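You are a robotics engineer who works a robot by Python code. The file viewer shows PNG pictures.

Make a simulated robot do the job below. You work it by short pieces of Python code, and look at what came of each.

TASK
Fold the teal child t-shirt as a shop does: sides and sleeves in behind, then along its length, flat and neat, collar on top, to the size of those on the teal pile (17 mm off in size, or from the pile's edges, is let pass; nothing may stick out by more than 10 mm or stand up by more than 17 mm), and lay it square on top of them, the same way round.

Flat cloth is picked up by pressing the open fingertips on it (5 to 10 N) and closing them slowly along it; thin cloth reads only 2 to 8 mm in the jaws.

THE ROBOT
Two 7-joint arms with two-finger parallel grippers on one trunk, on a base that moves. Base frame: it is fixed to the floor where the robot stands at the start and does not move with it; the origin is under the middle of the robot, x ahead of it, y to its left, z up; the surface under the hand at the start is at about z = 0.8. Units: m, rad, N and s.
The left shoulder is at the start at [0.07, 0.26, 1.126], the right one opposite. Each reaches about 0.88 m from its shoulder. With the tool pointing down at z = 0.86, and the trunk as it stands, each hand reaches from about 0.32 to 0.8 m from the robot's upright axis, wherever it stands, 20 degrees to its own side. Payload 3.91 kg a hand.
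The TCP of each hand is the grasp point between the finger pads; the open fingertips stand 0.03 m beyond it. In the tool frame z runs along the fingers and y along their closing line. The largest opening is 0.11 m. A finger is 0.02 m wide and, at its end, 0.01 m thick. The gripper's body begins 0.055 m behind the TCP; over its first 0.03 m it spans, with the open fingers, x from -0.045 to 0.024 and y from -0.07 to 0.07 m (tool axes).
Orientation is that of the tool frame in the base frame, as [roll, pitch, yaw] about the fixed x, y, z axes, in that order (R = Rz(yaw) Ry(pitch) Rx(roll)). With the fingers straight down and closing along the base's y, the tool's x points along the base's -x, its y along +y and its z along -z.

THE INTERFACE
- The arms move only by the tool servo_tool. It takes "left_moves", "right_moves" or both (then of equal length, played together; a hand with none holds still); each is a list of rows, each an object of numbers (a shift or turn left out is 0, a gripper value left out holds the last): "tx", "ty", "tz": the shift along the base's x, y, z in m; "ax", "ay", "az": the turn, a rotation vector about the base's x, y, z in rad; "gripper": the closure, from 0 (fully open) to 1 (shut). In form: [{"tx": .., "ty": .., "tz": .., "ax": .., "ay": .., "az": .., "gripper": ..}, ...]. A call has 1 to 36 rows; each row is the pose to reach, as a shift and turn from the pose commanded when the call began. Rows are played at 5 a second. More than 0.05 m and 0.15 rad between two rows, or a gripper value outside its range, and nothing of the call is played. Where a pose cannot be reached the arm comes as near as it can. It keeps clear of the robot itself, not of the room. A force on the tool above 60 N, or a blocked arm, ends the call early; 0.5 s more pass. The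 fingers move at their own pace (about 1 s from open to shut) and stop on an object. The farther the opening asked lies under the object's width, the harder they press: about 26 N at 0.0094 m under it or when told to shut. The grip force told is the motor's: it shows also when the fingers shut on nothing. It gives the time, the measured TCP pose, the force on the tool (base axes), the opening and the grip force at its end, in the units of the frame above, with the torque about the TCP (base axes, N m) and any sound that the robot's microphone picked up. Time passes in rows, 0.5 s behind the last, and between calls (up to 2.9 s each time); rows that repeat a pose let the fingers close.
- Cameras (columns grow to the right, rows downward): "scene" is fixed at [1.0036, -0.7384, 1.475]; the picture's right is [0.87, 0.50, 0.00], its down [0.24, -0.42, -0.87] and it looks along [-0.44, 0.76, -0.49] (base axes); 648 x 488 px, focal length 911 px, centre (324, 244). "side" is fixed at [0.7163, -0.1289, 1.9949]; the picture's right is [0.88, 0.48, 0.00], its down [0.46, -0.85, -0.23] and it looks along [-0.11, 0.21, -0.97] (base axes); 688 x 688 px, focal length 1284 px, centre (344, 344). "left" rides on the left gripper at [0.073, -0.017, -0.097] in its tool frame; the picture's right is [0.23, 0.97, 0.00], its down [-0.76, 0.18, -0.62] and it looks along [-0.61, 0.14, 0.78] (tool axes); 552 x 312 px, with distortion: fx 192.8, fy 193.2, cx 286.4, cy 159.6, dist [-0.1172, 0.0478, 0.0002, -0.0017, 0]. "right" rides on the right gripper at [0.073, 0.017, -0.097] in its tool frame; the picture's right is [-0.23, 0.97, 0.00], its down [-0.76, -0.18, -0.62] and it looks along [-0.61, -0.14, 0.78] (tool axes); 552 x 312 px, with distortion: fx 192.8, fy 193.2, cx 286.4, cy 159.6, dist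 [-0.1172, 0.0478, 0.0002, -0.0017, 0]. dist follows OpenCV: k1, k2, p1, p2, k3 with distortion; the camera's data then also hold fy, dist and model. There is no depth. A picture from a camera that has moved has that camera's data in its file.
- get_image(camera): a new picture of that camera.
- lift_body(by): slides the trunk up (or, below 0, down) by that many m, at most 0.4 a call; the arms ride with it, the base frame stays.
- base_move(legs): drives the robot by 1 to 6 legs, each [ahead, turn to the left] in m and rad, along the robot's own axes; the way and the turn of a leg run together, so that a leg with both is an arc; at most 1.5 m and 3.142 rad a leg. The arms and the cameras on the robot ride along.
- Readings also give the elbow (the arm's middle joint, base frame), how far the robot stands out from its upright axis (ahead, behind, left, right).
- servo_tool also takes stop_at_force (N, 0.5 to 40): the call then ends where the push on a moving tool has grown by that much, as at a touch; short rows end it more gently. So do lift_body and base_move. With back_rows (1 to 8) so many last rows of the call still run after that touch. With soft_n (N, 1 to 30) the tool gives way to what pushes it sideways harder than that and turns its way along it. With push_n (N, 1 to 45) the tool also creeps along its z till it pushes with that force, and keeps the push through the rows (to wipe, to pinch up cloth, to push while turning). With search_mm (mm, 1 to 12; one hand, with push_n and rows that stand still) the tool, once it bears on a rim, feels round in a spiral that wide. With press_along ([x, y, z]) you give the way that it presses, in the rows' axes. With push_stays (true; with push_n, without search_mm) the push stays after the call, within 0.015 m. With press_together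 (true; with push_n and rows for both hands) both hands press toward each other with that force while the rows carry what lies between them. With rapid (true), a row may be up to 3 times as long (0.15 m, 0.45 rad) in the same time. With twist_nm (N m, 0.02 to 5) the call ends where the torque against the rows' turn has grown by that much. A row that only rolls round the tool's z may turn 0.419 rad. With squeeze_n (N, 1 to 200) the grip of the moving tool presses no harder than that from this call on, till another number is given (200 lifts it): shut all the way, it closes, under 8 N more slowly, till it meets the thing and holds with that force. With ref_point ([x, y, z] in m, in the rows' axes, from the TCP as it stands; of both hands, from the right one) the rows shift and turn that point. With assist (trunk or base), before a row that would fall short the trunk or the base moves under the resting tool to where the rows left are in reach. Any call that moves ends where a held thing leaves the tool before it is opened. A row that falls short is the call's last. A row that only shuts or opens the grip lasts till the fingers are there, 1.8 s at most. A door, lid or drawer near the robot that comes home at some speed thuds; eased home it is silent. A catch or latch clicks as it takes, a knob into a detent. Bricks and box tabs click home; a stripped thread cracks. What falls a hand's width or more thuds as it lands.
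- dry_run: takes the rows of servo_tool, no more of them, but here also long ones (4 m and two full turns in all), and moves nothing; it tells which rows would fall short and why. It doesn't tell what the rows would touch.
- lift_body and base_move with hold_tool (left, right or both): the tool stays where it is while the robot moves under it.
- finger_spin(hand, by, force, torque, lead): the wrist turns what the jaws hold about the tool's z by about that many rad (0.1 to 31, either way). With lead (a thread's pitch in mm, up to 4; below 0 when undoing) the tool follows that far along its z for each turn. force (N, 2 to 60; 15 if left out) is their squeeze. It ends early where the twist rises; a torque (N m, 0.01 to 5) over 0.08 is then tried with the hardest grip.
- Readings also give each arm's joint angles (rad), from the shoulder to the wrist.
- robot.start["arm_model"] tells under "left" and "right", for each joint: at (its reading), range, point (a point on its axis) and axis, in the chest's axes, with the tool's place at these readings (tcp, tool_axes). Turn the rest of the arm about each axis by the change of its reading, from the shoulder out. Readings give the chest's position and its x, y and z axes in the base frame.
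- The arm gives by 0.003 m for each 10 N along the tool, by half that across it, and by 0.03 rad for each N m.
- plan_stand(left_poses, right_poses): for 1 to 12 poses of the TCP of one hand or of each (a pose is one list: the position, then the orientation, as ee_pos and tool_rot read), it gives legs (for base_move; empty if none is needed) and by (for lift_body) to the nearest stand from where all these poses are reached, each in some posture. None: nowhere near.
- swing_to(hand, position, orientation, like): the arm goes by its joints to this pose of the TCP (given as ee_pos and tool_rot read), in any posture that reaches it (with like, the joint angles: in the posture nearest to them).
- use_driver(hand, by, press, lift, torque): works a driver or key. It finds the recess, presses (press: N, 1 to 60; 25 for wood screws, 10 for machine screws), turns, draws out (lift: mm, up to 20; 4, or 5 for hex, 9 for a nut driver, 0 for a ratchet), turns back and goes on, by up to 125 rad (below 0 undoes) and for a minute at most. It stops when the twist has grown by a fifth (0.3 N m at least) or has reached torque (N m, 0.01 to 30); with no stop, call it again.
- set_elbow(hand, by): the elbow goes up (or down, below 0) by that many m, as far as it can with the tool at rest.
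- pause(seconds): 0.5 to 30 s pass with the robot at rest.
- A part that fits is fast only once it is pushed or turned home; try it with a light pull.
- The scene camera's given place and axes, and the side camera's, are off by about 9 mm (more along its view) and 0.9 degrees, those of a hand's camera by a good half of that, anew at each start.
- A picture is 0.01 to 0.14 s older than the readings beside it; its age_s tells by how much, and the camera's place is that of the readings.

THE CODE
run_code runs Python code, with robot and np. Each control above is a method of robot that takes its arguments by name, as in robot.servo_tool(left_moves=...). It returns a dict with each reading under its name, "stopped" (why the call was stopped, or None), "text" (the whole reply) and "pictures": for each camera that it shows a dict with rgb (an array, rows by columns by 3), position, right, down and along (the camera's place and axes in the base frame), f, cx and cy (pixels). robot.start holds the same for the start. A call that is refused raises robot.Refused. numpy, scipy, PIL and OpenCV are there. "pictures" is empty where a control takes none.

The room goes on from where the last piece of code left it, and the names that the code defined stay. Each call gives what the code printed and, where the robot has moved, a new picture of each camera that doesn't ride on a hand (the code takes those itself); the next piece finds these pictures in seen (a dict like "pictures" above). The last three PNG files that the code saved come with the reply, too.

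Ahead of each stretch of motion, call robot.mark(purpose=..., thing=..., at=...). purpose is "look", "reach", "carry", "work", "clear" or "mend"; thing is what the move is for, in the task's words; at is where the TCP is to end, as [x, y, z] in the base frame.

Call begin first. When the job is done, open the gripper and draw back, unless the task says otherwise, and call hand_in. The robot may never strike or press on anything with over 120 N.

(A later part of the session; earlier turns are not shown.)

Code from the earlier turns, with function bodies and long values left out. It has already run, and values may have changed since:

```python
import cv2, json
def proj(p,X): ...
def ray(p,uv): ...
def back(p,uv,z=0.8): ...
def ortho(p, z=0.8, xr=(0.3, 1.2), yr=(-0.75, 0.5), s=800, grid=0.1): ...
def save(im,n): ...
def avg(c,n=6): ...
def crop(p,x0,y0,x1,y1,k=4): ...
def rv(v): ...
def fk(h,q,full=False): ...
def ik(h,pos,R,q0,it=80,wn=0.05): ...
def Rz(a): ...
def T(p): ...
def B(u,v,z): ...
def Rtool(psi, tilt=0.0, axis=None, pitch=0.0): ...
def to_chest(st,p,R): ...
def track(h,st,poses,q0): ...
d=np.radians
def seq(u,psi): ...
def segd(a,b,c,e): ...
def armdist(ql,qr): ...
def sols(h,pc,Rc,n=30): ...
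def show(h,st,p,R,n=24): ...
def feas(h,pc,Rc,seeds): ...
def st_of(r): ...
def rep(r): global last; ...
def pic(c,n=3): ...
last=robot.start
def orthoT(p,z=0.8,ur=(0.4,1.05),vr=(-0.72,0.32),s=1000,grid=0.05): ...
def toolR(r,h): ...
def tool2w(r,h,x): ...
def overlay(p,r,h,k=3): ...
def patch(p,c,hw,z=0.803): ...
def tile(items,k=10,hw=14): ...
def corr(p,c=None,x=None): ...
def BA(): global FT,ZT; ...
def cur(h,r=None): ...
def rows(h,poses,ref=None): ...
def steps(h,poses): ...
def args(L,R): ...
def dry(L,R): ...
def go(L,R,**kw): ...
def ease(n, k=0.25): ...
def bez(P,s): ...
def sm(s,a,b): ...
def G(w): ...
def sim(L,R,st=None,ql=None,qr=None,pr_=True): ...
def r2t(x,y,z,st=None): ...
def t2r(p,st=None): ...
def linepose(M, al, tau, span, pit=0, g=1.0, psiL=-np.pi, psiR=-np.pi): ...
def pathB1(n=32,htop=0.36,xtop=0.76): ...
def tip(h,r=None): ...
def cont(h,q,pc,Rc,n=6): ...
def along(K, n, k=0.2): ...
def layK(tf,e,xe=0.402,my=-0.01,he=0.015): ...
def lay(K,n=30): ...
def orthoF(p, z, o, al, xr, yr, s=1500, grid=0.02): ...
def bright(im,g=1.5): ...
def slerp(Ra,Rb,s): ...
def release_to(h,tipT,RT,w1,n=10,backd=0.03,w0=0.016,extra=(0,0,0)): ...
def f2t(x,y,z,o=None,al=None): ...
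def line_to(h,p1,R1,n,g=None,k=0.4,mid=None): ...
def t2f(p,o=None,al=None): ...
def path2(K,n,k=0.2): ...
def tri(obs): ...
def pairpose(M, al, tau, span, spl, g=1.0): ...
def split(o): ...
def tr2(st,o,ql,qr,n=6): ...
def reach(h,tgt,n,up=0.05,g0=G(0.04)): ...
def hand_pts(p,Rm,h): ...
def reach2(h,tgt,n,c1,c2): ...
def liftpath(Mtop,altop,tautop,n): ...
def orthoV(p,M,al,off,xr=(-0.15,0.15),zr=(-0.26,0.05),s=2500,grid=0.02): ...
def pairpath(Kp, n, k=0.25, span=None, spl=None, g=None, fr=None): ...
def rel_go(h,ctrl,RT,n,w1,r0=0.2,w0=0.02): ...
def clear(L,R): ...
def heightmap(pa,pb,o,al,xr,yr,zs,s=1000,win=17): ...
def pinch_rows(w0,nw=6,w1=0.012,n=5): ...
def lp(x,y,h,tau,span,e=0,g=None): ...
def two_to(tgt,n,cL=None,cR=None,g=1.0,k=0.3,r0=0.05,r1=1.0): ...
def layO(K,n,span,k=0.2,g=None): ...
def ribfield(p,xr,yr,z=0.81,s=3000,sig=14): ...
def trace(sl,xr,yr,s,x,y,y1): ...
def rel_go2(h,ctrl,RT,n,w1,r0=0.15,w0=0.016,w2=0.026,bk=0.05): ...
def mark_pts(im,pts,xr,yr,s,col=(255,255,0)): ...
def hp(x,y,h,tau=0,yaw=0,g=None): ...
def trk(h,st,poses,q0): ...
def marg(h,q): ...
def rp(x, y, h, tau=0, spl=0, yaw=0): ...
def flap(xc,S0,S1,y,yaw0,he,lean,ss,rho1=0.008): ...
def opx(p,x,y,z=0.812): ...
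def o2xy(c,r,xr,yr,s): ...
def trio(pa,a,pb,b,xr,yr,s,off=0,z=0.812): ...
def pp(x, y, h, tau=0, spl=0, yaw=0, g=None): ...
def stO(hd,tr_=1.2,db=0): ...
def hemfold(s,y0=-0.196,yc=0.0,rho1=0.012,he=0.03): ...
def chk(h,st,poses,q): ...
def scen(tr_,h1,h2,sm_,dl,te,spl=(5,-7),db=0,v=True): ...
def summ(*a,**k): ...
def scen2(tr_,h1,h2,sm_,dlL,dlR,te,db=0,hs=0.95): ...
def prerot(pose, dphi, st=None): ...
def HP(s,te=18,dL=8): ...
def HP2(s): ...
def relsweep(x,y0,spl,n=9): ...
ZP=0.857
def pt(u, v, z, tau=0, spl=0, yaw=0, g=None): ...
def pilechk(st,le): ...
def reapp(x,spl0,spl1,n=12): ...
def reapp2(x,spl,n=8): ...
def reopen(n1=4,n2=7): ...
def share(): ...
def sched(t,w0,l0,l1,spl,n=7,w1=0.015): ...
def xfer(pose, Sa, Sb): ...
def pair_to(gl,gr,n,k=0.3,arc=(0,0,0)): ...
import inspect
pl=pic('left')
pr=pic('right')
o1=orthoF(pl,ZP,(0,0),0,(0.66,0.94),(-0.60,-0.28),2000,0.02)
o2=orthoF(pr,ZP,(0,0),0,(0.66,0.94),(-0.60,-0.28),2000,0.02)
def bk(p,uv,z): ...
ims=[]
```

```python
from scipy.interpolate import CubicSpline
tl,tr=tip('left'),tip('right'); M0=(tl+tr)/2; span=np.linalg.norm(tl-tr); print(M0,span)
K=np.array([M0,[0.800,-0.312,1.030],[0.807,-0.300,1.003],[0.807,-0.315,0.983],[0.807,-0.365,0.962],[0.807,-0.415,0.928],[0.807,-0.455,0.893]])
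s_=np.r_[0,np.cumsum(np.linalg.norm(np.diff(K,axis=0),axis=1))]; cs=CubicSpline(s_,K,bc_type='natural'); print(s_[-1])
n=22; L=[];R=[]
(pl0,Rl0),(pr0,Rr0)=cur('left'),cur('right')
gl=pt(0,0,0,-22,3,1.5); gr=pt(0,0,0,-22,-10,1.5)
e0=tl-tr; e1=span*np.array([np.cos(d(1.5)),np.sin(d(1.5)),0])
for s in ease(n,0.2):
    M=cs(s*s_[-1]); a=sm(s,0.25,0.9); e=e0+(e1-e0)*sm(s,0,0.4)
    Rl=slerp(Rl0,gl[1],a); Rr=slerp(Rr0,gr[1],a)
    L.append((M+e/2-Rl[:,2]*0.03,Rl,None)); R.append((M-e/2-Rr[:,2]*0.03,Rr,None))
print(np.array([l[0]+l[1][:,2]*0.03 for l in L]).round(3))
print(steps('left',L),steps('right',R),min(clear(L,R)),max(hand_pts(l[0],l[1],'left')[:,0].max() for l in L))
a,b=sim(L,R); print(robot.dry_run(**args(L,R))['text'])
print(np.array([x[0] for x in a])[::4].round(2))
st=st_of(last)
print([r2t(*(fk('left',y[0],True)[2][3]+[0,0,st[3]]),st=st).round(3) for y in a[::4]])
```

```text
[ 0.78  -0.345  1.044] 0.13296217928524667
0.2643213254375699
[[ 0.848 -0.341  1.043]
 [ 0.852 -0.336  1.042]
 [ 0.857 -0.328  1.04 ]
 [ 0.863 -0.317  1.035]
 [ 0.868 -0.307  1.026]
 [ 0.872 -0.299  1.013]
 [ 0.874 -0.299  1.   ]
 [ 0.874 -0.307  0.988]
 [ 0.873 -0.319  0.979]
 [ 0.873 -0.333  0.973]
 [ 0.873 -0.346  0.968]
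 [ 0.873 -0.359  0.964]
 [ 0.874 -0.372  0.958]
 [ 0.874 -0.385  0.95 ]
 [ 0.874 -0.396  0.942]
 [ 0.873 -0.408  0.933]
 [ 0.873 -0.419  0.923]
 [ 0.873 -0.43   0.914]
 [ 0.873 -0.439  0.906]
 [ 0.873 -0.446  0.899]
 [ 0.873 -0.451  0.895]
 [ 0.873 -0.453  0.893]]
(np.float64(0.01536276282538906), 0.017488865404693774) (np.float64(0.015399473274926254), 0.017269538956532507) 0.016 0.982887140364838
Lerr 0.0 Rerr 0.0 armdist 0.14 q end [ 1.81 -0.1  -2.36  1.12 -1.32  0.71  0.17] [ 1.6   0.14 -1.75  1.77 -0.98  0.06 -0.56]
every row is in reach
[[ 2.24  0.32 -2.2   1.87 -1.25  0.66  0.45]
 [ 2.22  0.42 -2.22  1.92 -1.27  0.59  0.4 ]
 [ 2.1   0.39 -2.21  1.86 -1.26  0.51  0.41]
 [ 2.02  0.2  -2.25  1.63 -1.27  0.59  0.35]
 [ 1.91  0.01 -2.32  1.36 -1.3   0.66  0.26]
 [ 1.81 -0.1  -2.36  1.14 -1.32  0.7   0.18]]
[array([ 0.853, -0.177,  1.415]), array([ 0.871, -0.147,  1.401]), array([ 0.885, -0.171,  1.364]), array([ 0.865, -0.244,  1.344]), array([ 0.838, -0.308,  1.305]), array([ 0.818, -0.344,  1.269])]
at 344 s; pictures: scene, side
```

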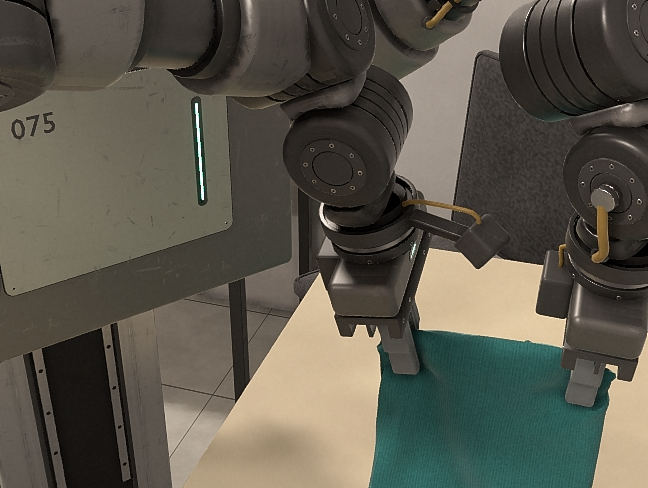

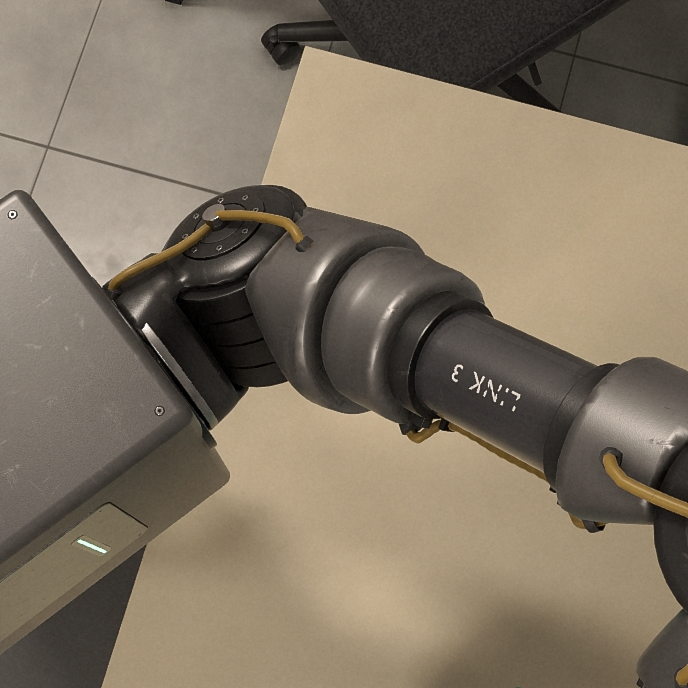

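```python
L=[(p+np.array([0.0015*min(1,i/6),0,0]),Rm,g) for i,(p,Rm,g) in enumerate(L)]; R=[(p+np.array([0.0015*min(1,i/6),0,0]),Rm,g) for i,(p,Rm,g) in enumerate(R)]
robot.mark(purpose='carry',thing='folded teal t-shirt onto the pile',at=B(*L[-1][0]).tolist())
r=go(L,R)
print(tip('left'),tip('right'))
pl0_,pr0_=pl,pr
pl=pic('left');pr=pic('right')
save(np.vstack([cv2.resize(pl['rgb'],None,fx=2,fy=2,interpolation=cv2.INTER_CUBIC),cv2.resize(pr['rgb'],None,fx=2,fy=2,interpolation=cv2.INTER_CUBIC)]),'a.png')
o1=orthoF(pl,ZP+0.015,(0,0),0,(0.66,0.94),(-0.60,-0.28),2000,0.02); o2=orthoF(pr,ZP+0.015,(0,0),0,(0.66,0.94),(-0.60,-0.28),2000,0.02)
save(np.hstack([o1,o2]),'b.png')
```

```text
t=348.9 stopped=None stand [ 0.345 -0.245 -0.638  1.2  ]
  left T [ 0.875 -0.464  0.921] rot [-2.763, 0.049, 0.262] F [-0.5, -0.2, 0.5] w 0.0073 g 24.8 q [ 1.84 -0.11 -2.42  1.18 -1.23  0.74  0.24]
  right T [ 0.736 -0.467  0.921] rot [-2.756, -0.164, 0.175] F [-0.3, -0.5, -1.5] w 0.0081 g 26.5 q [ 1.77  0.09 -2.    1.8  -0.71  0.13 -0.46]
[ 0.873 -0.452  0.894] [ 0.741 -0.456  0.894]
at 350 s; pictures: scene, side, a.png, b.png
```

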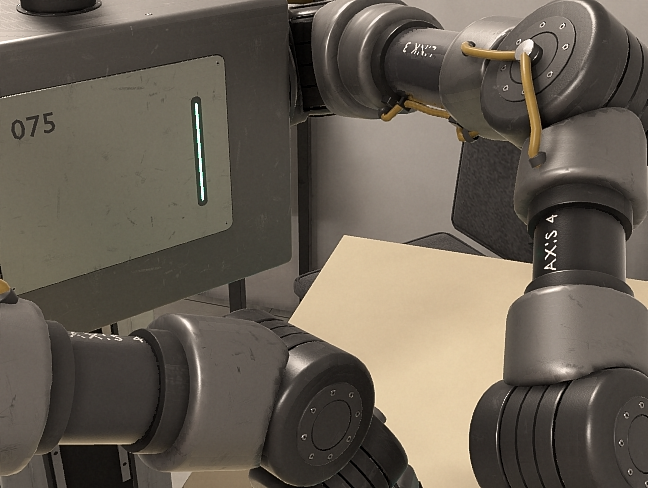

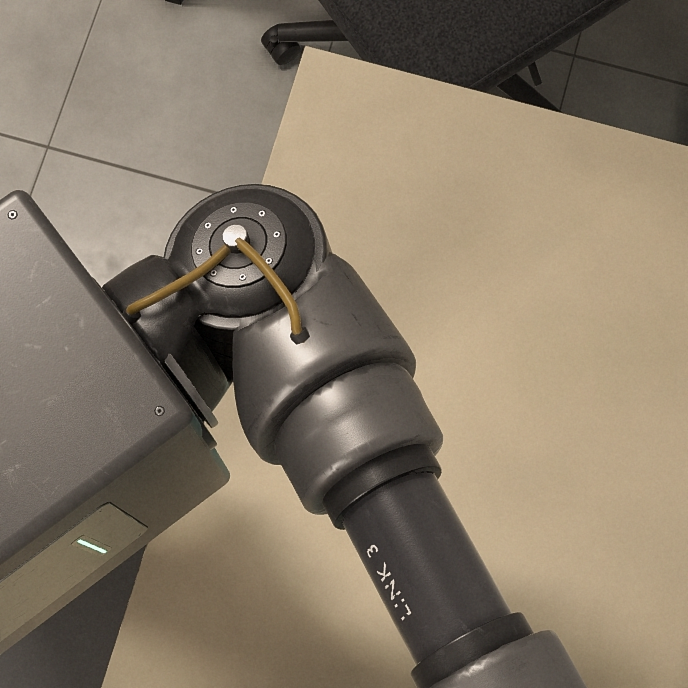

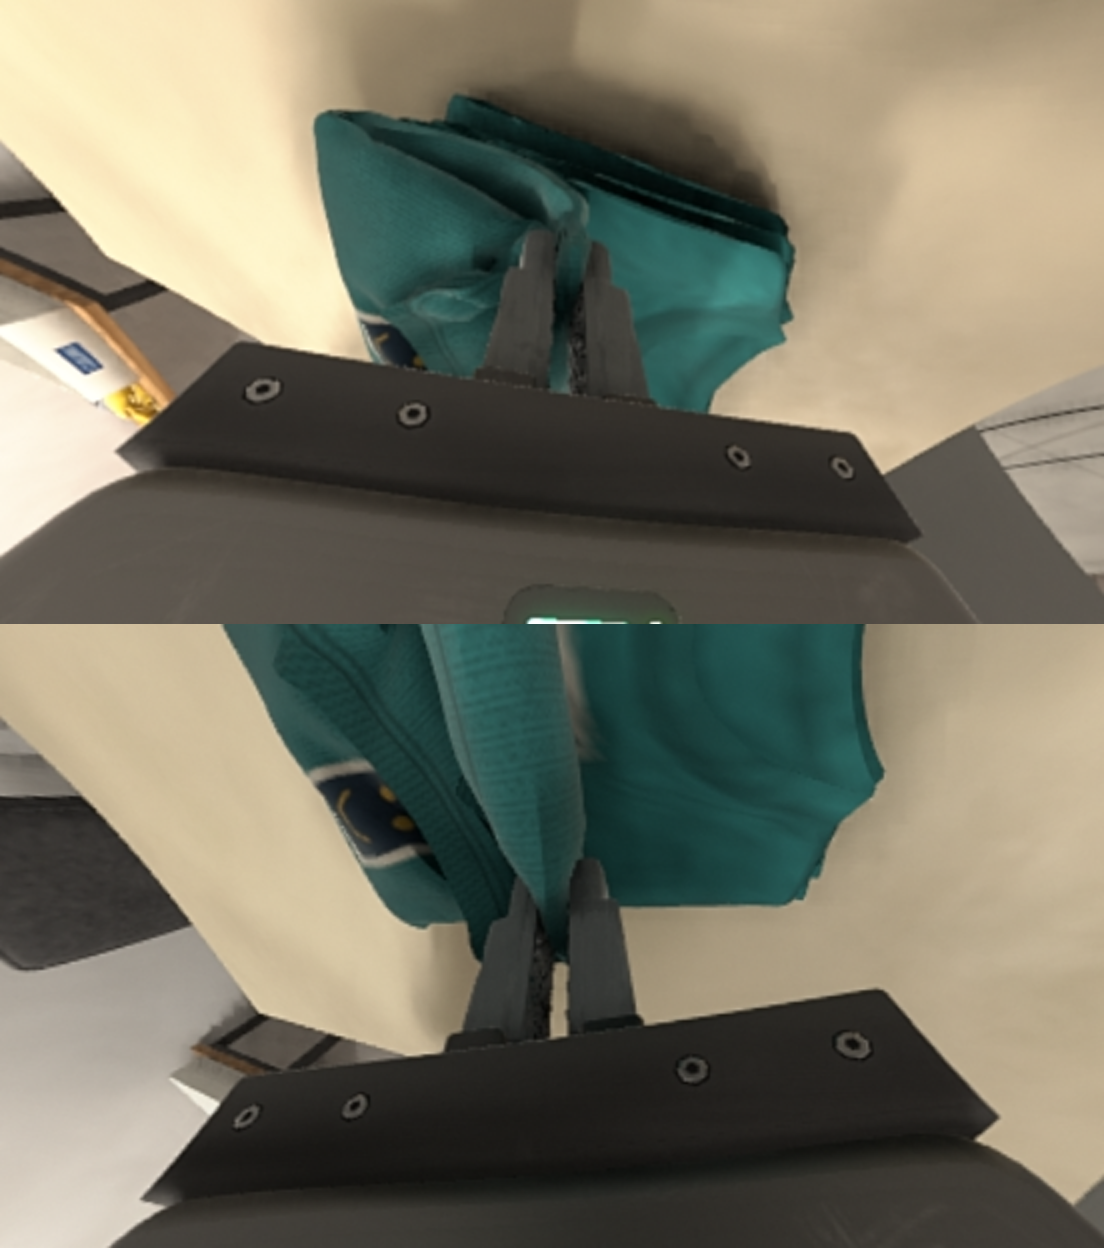

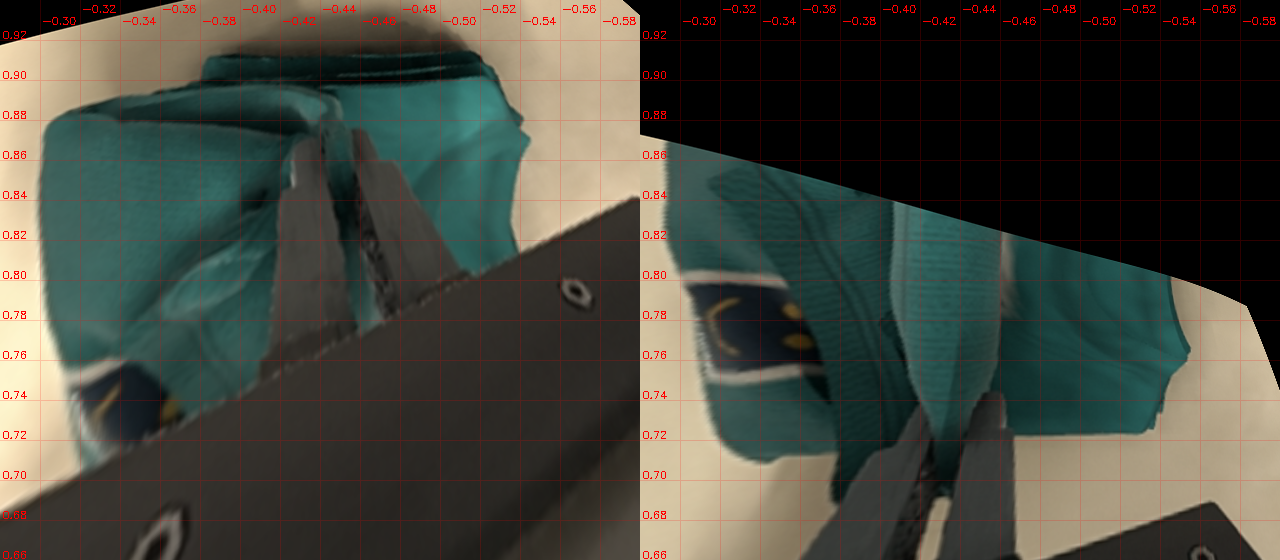

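```python
pl=pic('left',6);pr=pic('right',6)
A_=cv2.resize(bright(pl['rgb'][40:200,145:305]),None,fx=6,fy=6,interpolation=cv2.INTER_CUBIC); B_=cv2.resize(bright(pr['rgb'][10:170,125:285]),None,fx=6,fy=6,interpolation=cv2.INTER_CUBIC)
save(np.hstack([A_,B_]),'a.png')
print(T(corr(pl)['position']),T(corr(pr)['position']))
```

```text
[ 0.954 -0.483  1.014] [ 0.789 -0.522  1.012]
at 354 s; pictures: a.png
```

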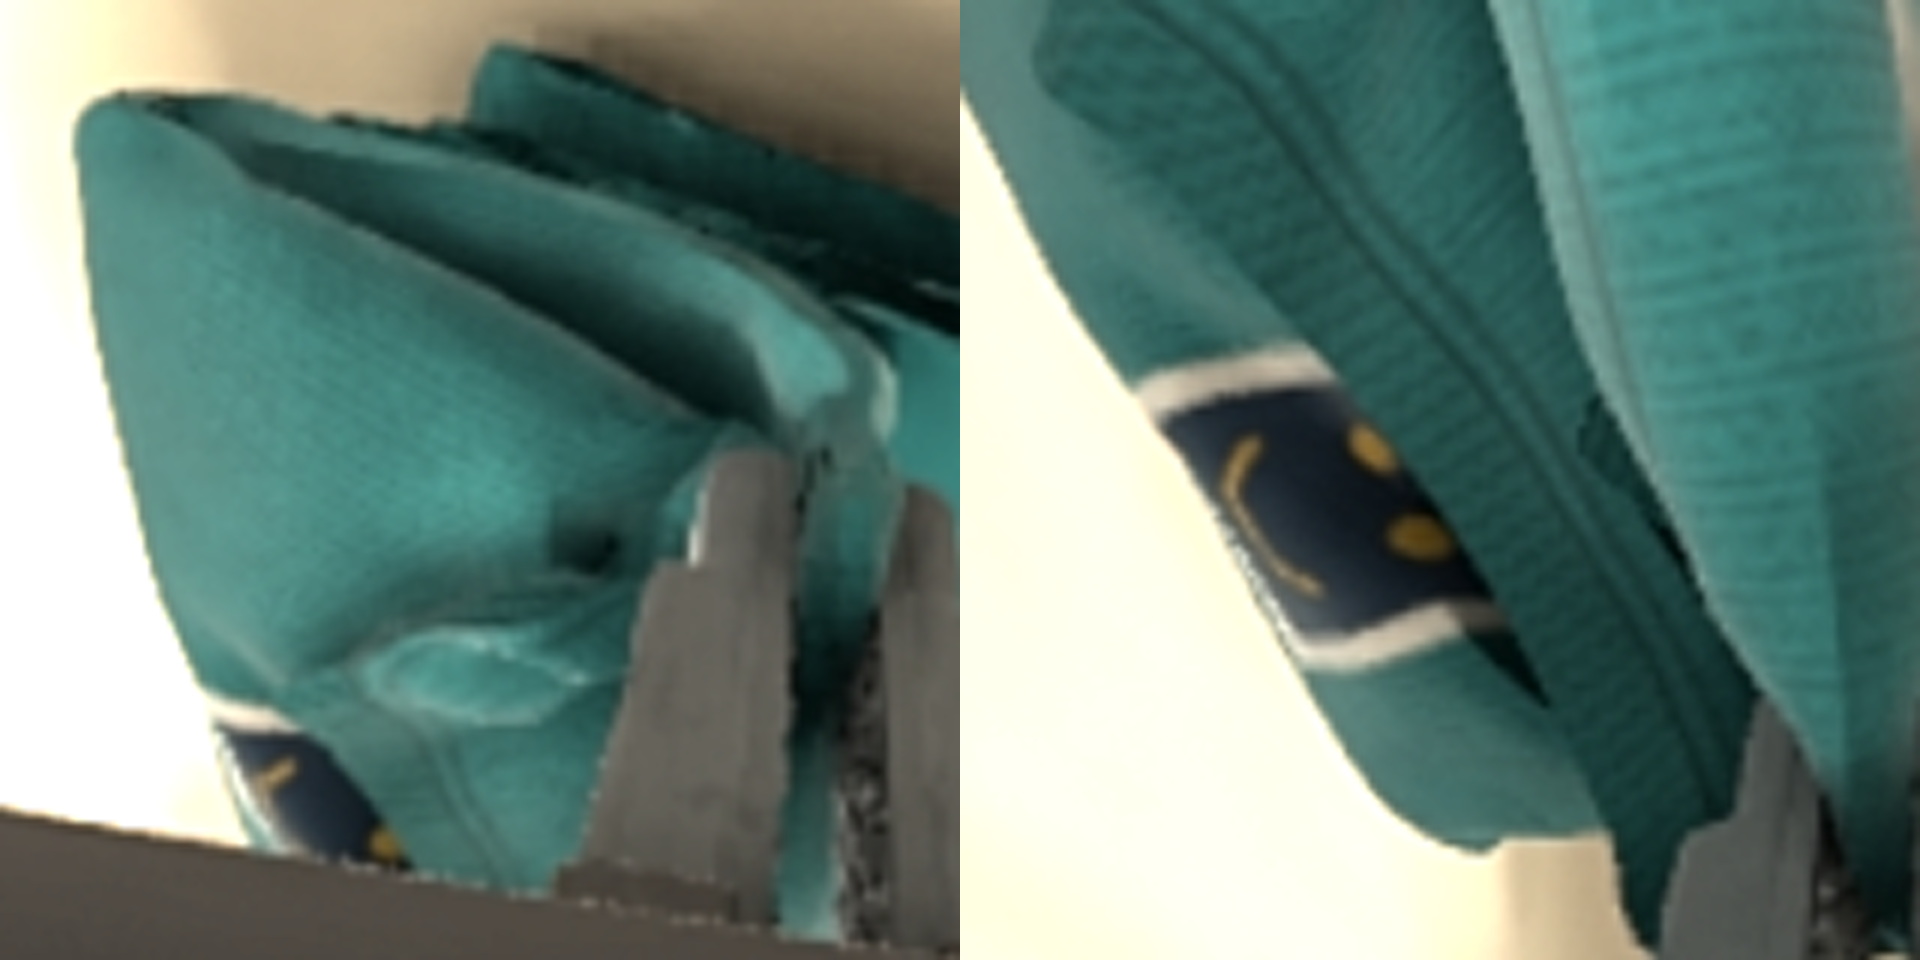

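```python
fl=lambda x,y: np.array([[145+(x+.5)/6-.5,40+(y+.5)/6-.5]]); fr=lambda x,y: np.array([[125+(x-960+.5)/6-.5,10+(y+.5)/6-.5]])
for nm,a,b in [('smile far end',(292,764),(1252,440)),('far eye',(388,845),(1373,447)),('print far edge at silhouette',(215,727),(1160,420)),('collar far tip',(272,692),(1038,75))]:
    print(nm,tri([(pl,fl(*a)),(pr,fr(*b))]))
for z in (0.865,0.875,0.885,0.895):
    print(z,'L sil',[T(back(corr(pl),fl(*q),z)[0]).round(3).tolist() for q in [(120,92),(76,140),(100,380),(150,580),(200,690)]])
    print(z,'R sil',[T(back(corr(pr),fr(*q),z)[0]).round(3).tolist() for q in [(965,105),(1135,390),(1300,665),(1390,815),(1480,852),(1600,833)]])
# pile print features from the earlier pair
for nm,q in [('smile',(682/2,219/2)),('eye far',(714/2,221/2)),('eye near',(707/2,236/2))]: print(nm,bk(pl0_,q,0.854).round(3))
```

```text
smile far end (array([ 0.79 , -0.369,  0.902]), [array([[-0.1,  0. ]]), array([[ 0.1, -0. ]])])
far eye (array([ 0.786, -0.393,  0.904]), [array([[ 0.7, -0.2]]), array([[-0.9,  0.4]])])
print far edge at silhouette (array([ 0.796, -0.357,  0.906]), [array([[ 0.4, -0.1]]), array([[-0.5,  0.2]])])
collar far tip (array([ 0.829, -0.384,  0.919]), [array([[-0., -0.]]), array([[ 0. , -0.1]])])
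0.865 L sil [[0.881, -0.306, 0.865], [0.87, -0.294, 0.865], [0.821, -0.289, 0.865], [0.773, -0.294, 0.865], [0.745, -0.304, 0.865]]
0.865 R sil [[0.853, -0.281, 0.865], [0.804, -0.29, 0.865], [0.748, -0.303, 0.865], [0.713, -0.311, 0.865], [0.705, -0.334, 0.865], [0.71, -0.369, 0.865]]
0.875 L sil [[0.886, -0.318, 0.875], [0.876, -0.307, 0.875], [0.83, -0.302, 0.875], [0.785, -0.307, 0.875], [0.759, -0.316, 0.875]]
0.875 R sil [[0.848, -0.298, 0.875], [0.803, -0.306, 0.875], [0.75, -0.318, 0.875], [0.718, -0.325, 0.875], [0.711, -0.347, 0.875], [0.715, -0.38, 0.875]]
0.885 L sil [[0.891, -0.33, 0.885], [0.881, -0.319, 0.885], [0.839, -0.315, 0.885], [0.797, -0.319, 0.885], [0.773, -0.328, 0.885]]
0.885 R sil [[0.844, -0.314, 0.885], [0.802, -0.322, 0.885], [0.753, -0.333, 0.885], [0.724, -0.34, 0.885], [0.716, -0.36, 0.885], [0.721, -0.39, 0.885]]
0.895 L sil [[0.896, -0.342, 0.895], [0.887, -0.332, 0.895], [0.848, -0.328, 0.895], [0.809, -0.332, 0.895], [0.787, -0.341, 0.895]]
0.895 R sil [[0.84, -0.331, 0.895], [0.801, -0.338, 0.895], [0.756, -0.348, 0.895], [0.729, -0.354, 0.895], [0.722, -0.373, 0.895], [0.726, -0.401, 0.895]]
smile [ 0.803 -0.405  0.854]
eye far [ 0.811 -0.43   0.854]
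eye near [ 0.797 -0.43   0.854]
at 354 s; pictures: none, as the robot has not moved
```

```python
gl=pt(0.8745,-0.473,0.890,-22,3,1.5); gr=pt(0.7415,-0.474,0.890,-22,-10,1.5)
L,R=pair_to(gl,gr,5,0.4)
robot.mark(purpose='carry',thing='folded teal t-shirt onto the pile',at=B(*gl[0]).tolist())
r=go(L,R)
print(tip('left'),tip('right'))
pl1_,pr1_=pl,pr
pl=pic('left',4);pr=pic('right',4)
save(np.vstack([cv2.resize(bright(p['rgb'][0:210,100:460],1.3),None,fx=3.5,fy=3.5,interpolation=cv2.INTER_CUBIC) for p in (pl,pr)]),'a.png')
o1=orthoF(pl,ZP+0.02,(0,0),0,(0.66,0.94),(-0.60,-0.28),2000,0.02); o2=orthoF(pr,ZP+0.02,(0,0),0,(0.66,0.94),(-0.60,-0.28),2000,0.02)
save(np.hstack([o1,o2]),'b.png')
```

```text
t=355.0 stopped=None stand [ 0.345 -0.245 -0.638  1.2  ]
  left T [ 0.876 -0.484  0.918] rot [-2.752, 0.044, 0.257] F [-0.6, 0.0, 0.5] w 0.0073 g 24.9 q [ 1.81 -0.2  -2.49  1.04 -1.24  0.83  0.18]
  right T [ 0.737 -0.485  0.917] rot [-2.747, -0.162, 0.176] F [-0.3, -0.6, -1.2] w 0.0081 g 26.5 q [ 1.76  0.12 -2.01  1.78 -0.7   0.16 -0.51]
[ 0.874 -0.473  0.891] [ 0.741 -0.474  0.89 ]
at 355 s; pictures: scene, side, a.png, b.png
```

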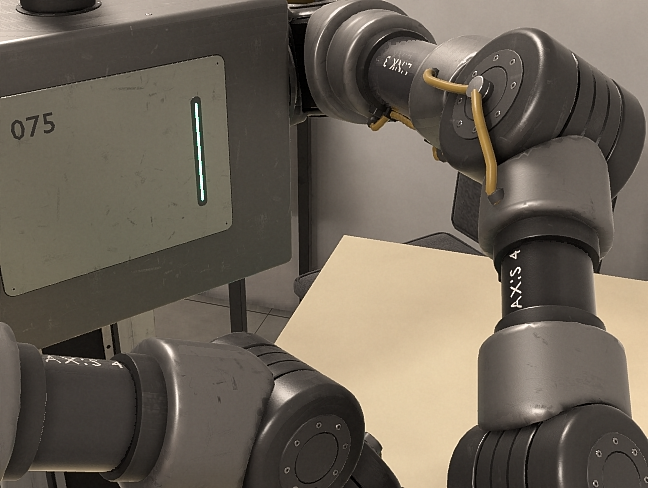

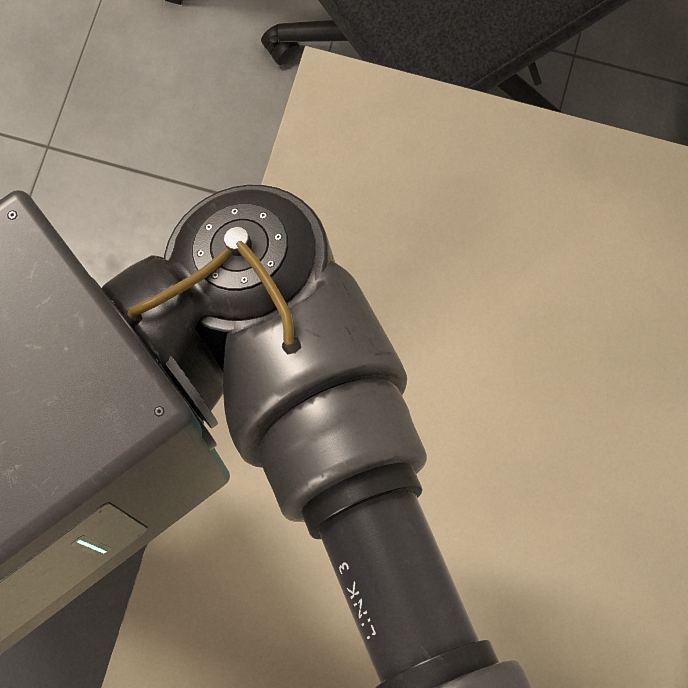

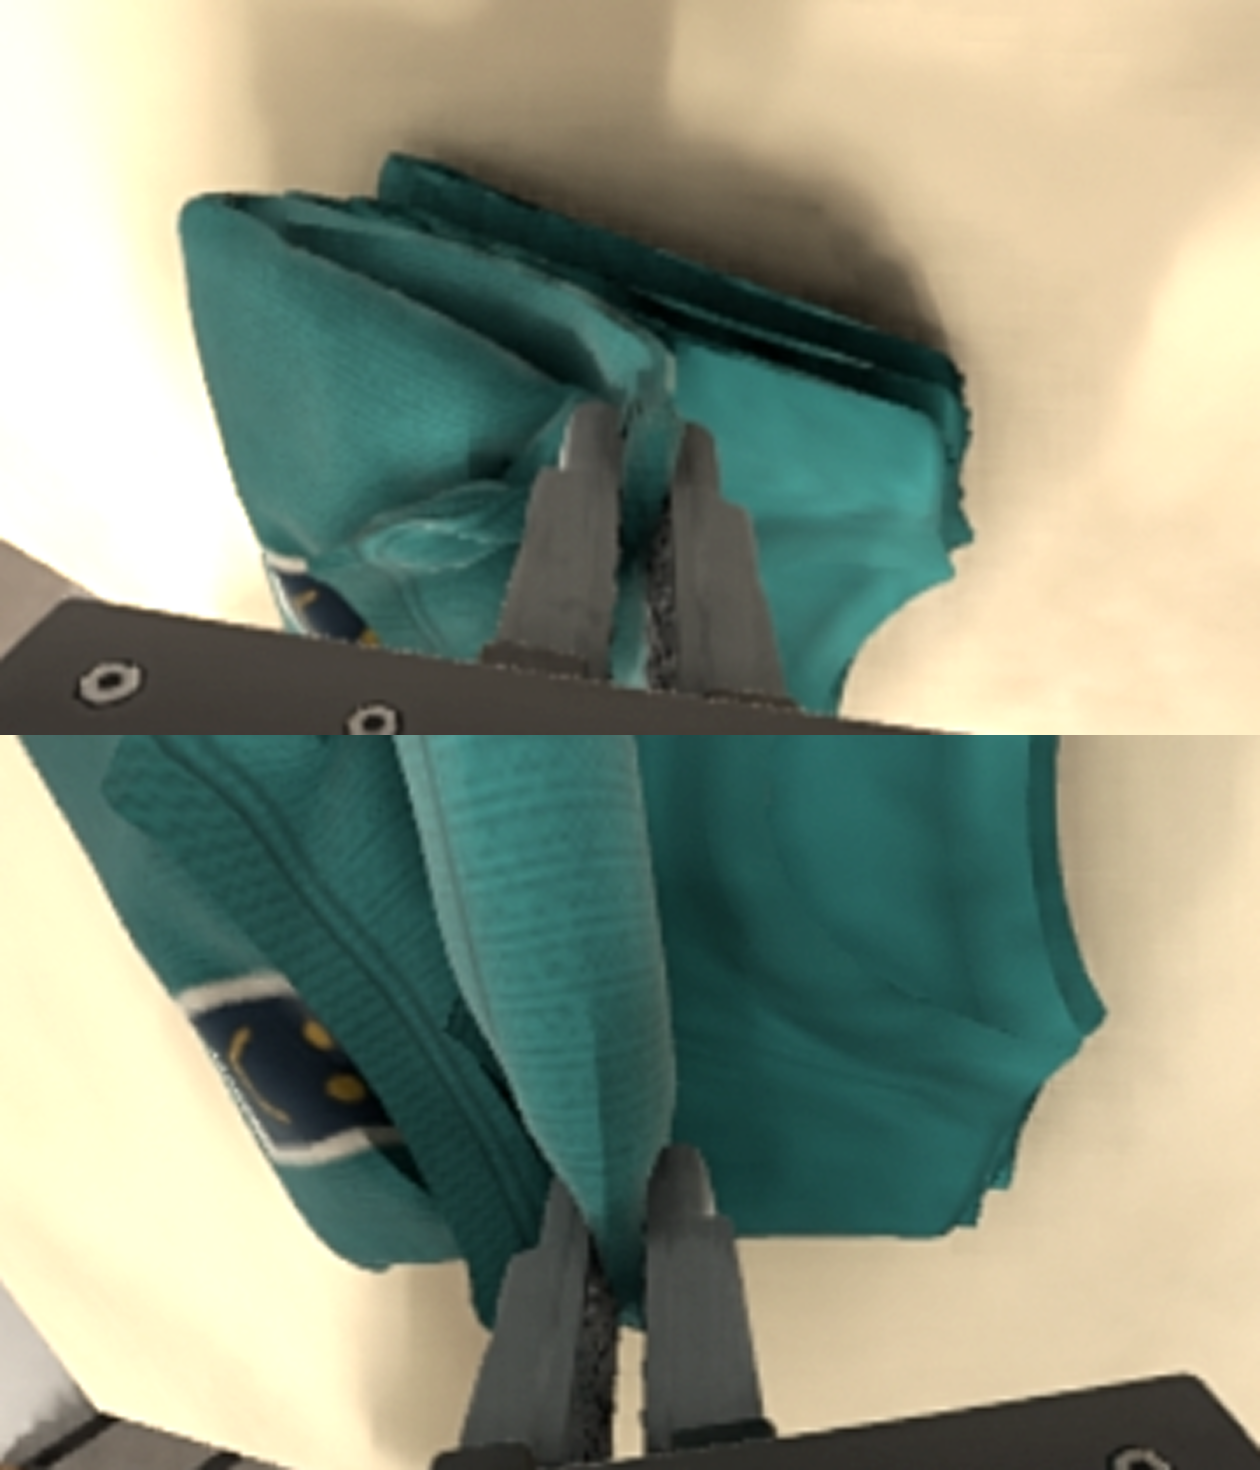

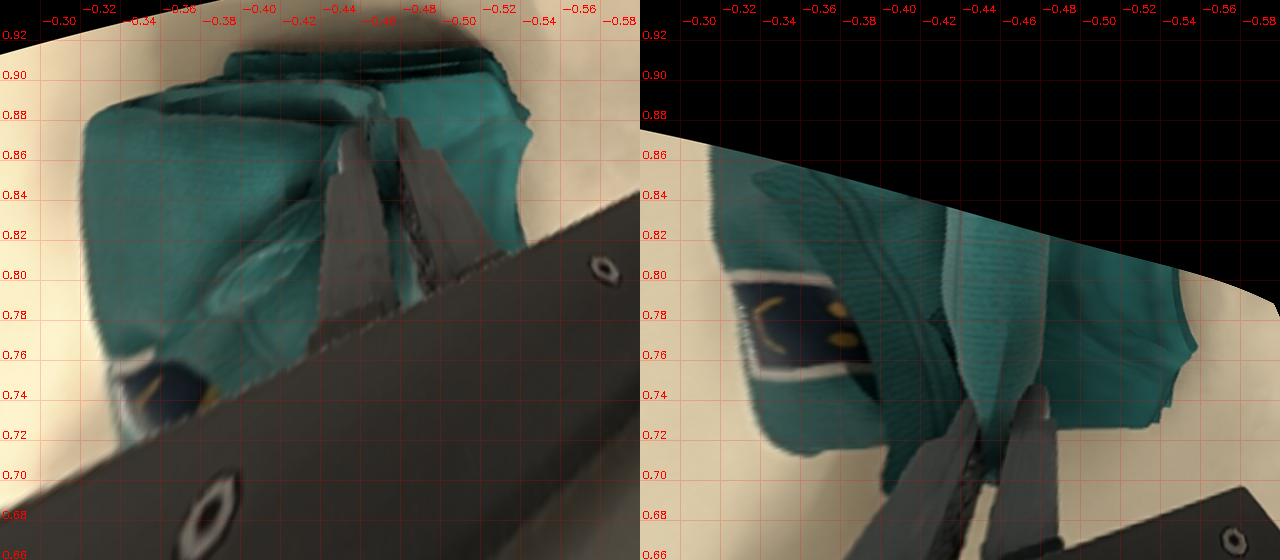

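```python
def ptL(u,v,z,tau,spl,yaw,w):
    # pose from the inner edge of the left-side fingertip
    p,Rm,g=pt(u,v,z,tau,spl,yaw,G(w)); return (p+Rm[:,1]*w/2,Rm,g)
n=16
W=[0.017,0.027,0.038,0.05,0.06,0.068,0.074]+[0.078]*(n-7)
def sweep(h,spl):
    p,Rm=cur(h); w0=last[h+'_width']; f=tip(h)-Rm[:,1]*w0/2; o=[]
    for i in range(n):
        s=(i+1)/n
        o.append(ptL(f[0],f[1]+(-0.553-f[1])*sm(s,0.10,1.0),f[2]+(0.875-f[2])*sm(s,0.15,0.55),-22+32*sm(s,0.0,0.62),spl,1.5,W[i]))
    return o
L=sweep('left',3); R=sweep('right',-10)
print(np.array([np.r_[l[0]+l[1][:,2]*0.03-l[1][:,1]*w/2,l[0]+l[1][:,2]*0.03+l[1][:,1]*w/2] for l,w in zip(L,W)]).round(3))
print(steps('left',L),steps('right',R),min(clear(L,R)),max(hand_pts(l[0],l[1],'left')[:,0].max() for l in L))
a,b=sim(L,R); print(robot.dry_run(**args(L,R))['text'])
print(np.array([x[0] for x in a])[::3].round(2))
print([ (j['range']) for j in robot.start['arm_model']['left']['joints']] if 'joints' in robot.start['arm_model']['left'] else robot.start['arm_model']['left'].keys())
```

```text
[[ 0.874 -0.47   0.892  0.875 -0.486  0.886]
 [ 0.874 -0.47   0.892  0.875 -0.495  0.883]
 [ 0.874 -0.472  0.892  0.875 -0.509  0.882]
 [ 0.874 -0.476  0.889  0.875 -0.525  0.88 ]
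 [ 0.874 -0.481  0.886  0.876 -0.541  0.88 ]
 [ 0.874 -0.488  0.882  0.876 -0.556  0.881]
 [ 0.874 -0.496  0.878  0.876 -0.57   0.883]
 [ 0.874 -0.504  0.876  0.876 -0.582  0.885]
 [ 0.874 -0.513  0.875  0.876 -0.59   0.888]
 [ 0.874 -0.522  0.875  0.876 -0.598  0.889]
 [ 0.874 -0.53   0.875  0.876 -0.607  0.889]
 [ 0.874 -0.537  0.875  0.876 -0.614  0.889]
 [ 0.874 -0.544  0.875  0.876 -0.62   0.889]
 [ 0.874 -0.549  0.875  0.876 -0.625  0.889]
 [ 0.874 -0.552  0.875  0.876 -0.629  0.889]
 [ 0.874 -0.553  0.875  0.876 -0.63   0.889]]
(np.float64(0.008611452028009281), 0.08343897974602389) (np.float64(0.008619442676791765), 0.08343897974602392) 0.015 0.9837059917928535
Lerr 0.0 Rerr 0.0 armdist 0.14 q end [ 1.66  0.06 -1.91  1.11 -1.12  0.25  0.2 ] [ 1.79  0.03 -2.01  1.75 -1.16 -0.1  -0.55]
every row is in reach
[[ 1.78 -0.18 -2.43  0.99 -1.31  0.79  0.12]
 [ 1.77 -0.03 -2.2   1.13 -1.25  0.55  0.22]
 [ 1.73  0.12 -2.01  1.28 -1.13  0.3   0.28]
 [ 1.68  0.16 -1.92  1.28 -1.1   0.21  0.26]
 [ 1.67  0.09 -1.91  1.16 -1.12  0.23  0.22]
 [ 1.66  0.06 -1.91  1.11 -1.12  0.25  0.2 ]]
dict_keys(['at', 'range', 'point', 'axis', 'slides', 'tcp', 'tool_axes'])
at 355 s; pictures: scene, side
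```

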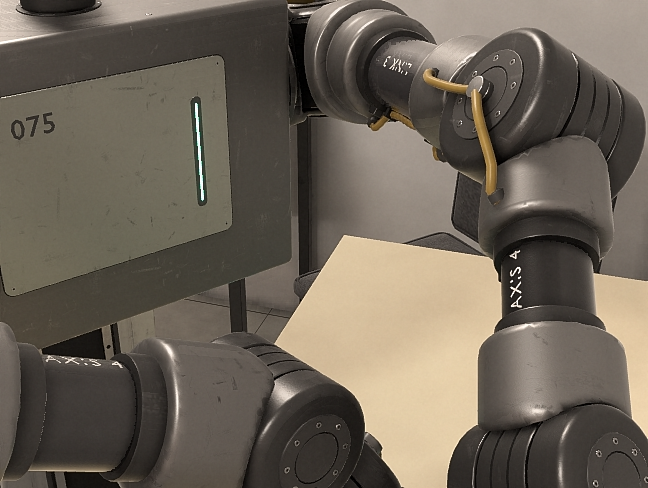

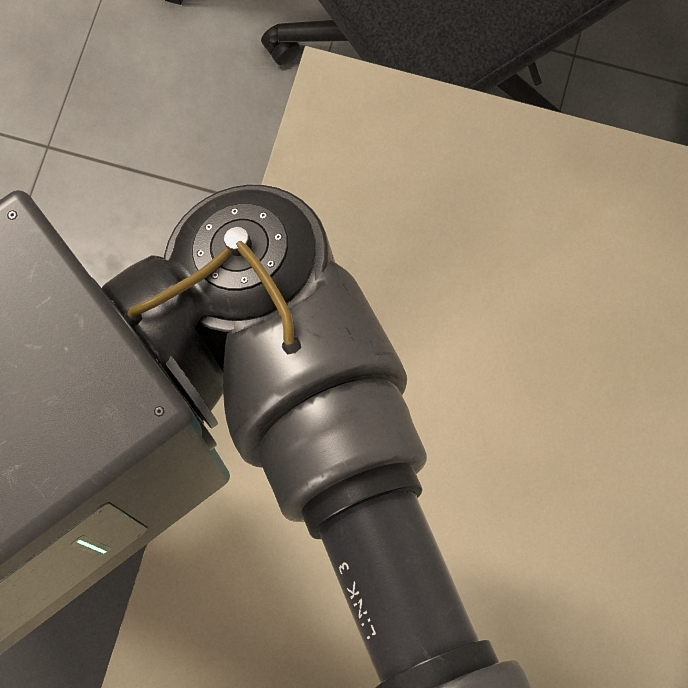

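```python
SL,SR=L,R
robot.mark(purpose='work',thing='unroll the collar end of the teal t-shirt',at=B(*L[-1][0]).tolist())
r=go(SL[:7],SR[:7])
def look(z=ZP+0.02,n=4):
    global pl,pr
    pl=pic('left',n);pr=pic('right',n)
    save(np.vstack([cv2.resize(bright(p['rgb'][0:210,70:470],1.3),None,fx=3.2,fy=3.2,interpolation=cv2.INTER_CUBIC) for p in (pl,pr)]),'a.png')
    save(np.hstack([orthoF(bright_p(p),z,(0,0),0,(0.66,0.94),(-0.60,-0.28),2000,0.02) for p in (pl,pr)]),'b.png')
def bright_p(p): q=dict(p); q['rgb']=bright(p['rgb'],1.25); return q
look()
```

```text
t=357.1 stopped=None stand [ 0.345 -0.245 -0.638  1.2  ]
  left T [ 0.877 -0.531  0.91 ] rot [3.082, 0.054, 0.236] F [-0.3, 0.4, 0.7] w 0.0745 g 0.1 q [ 1.78  0.1  -2.14  1.32 -1.01  0.37  0.35]
  right T [ 0.737 -0.532  0.911] rot [3.084, -0.171, 0.251] F [-0.1, -0.3, 0.3] w 0.0736 g 0.3 q [ 1.89 -0.07 -2.14  1.79 -0.92  0.01 -0.41]
at 357 s; pictures: scene, side, a.png, b.png
```

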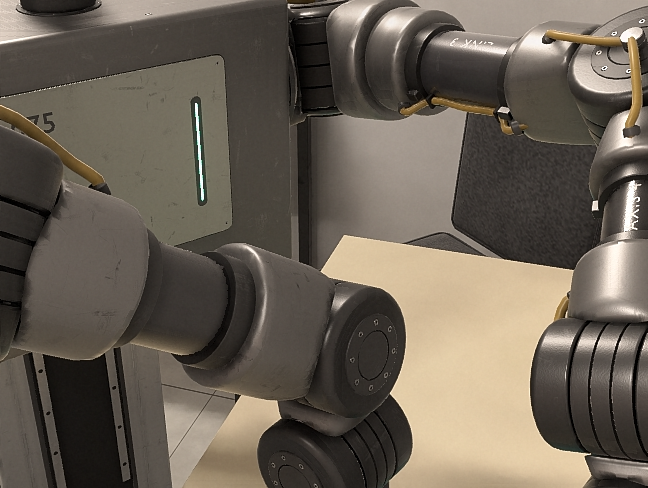

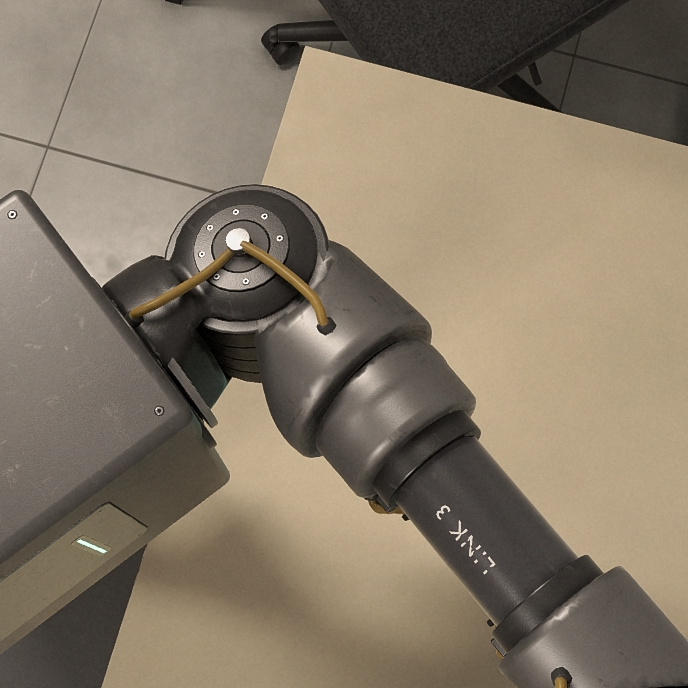

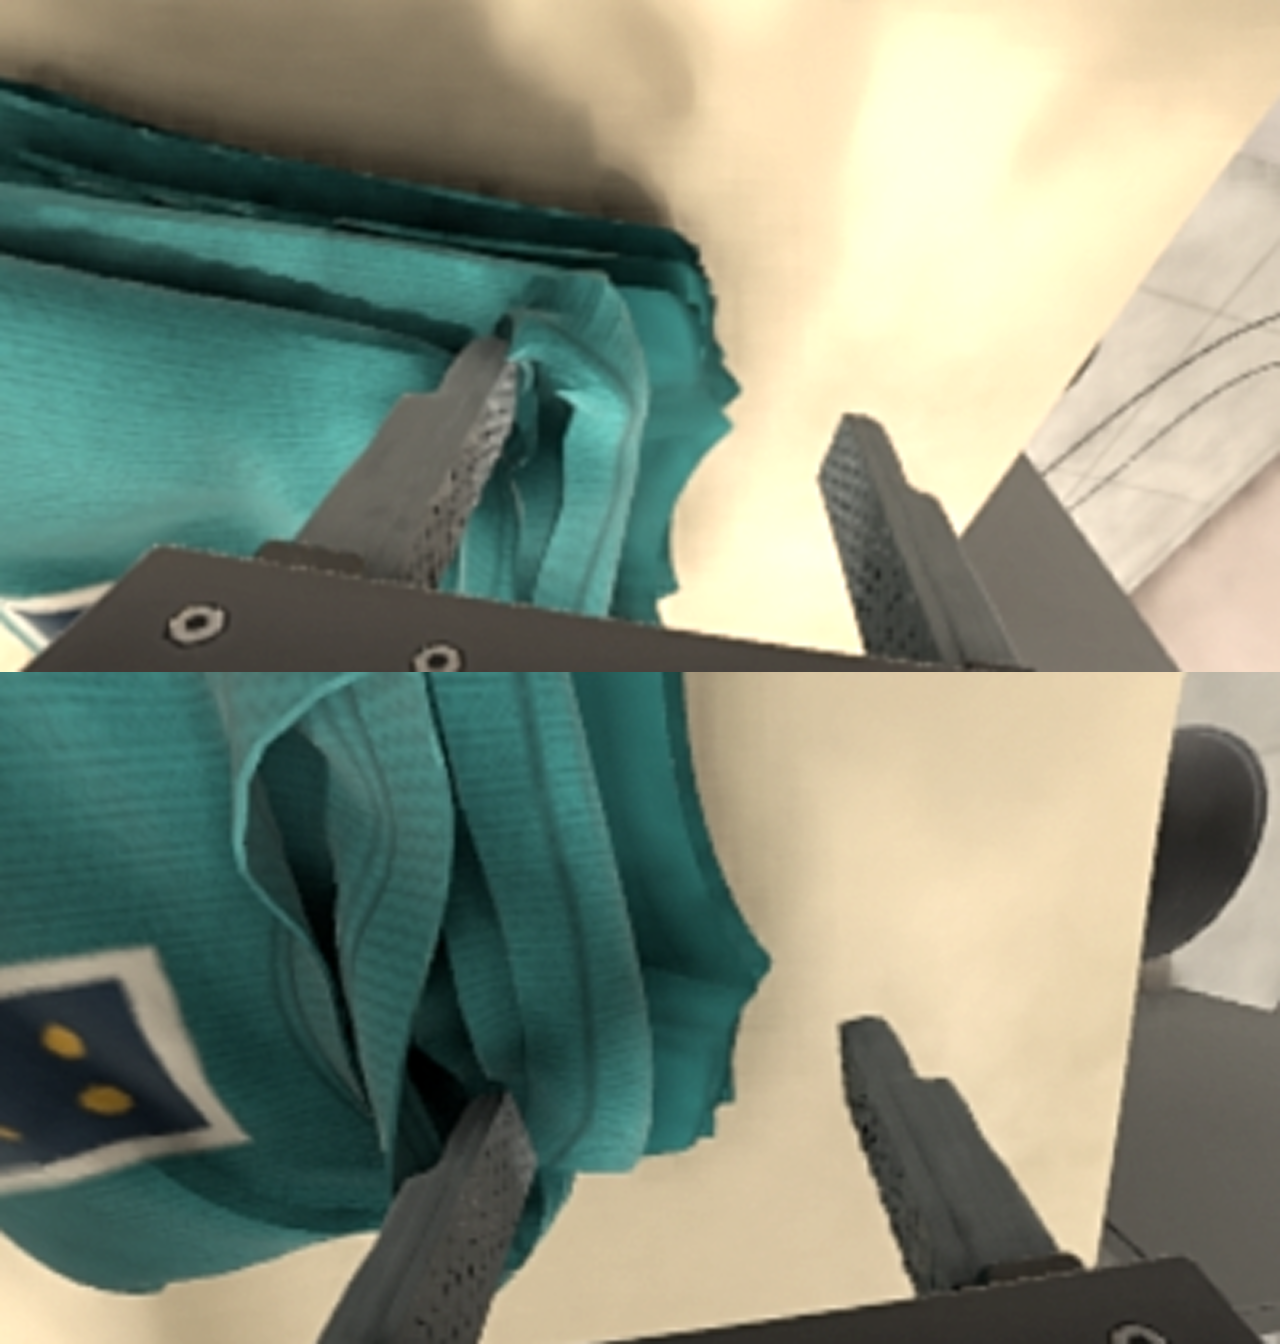

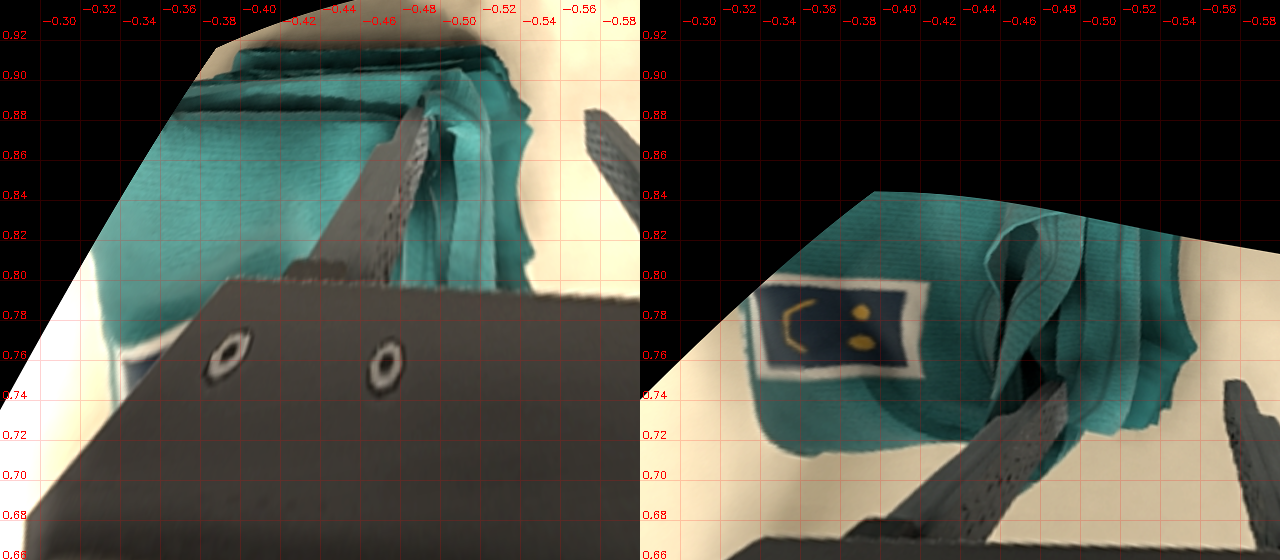

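```python
plA,prA=pl,pr
r=go(SL[7:],SR[7:])
look()
```

```text
t=359.4 stopped=None stand [ 0.345 -0.245 -0.638  1.2  ]
  left T [ 0.878 -0.585  0.911] rot [2.971, 0.056, 0.236] F [-0.4, -0.1, 0.6] w 0.0784 g 0.0 q [ 1.74  0.04 -2.11  1.16 -0.95  0.37  0.32]
  right T [ 0.737 -0.586  0.91 ] rot [2.96, -0.175, 0.274] F [-0.2, -0.6, 0.0] w 0.0776 g 0.1 q [ 1.91 -0.04 -2.21  1.78 -0.96 -0.03 -0.48]
at 359 s; pictures: scene, side, a.png, b.png
```

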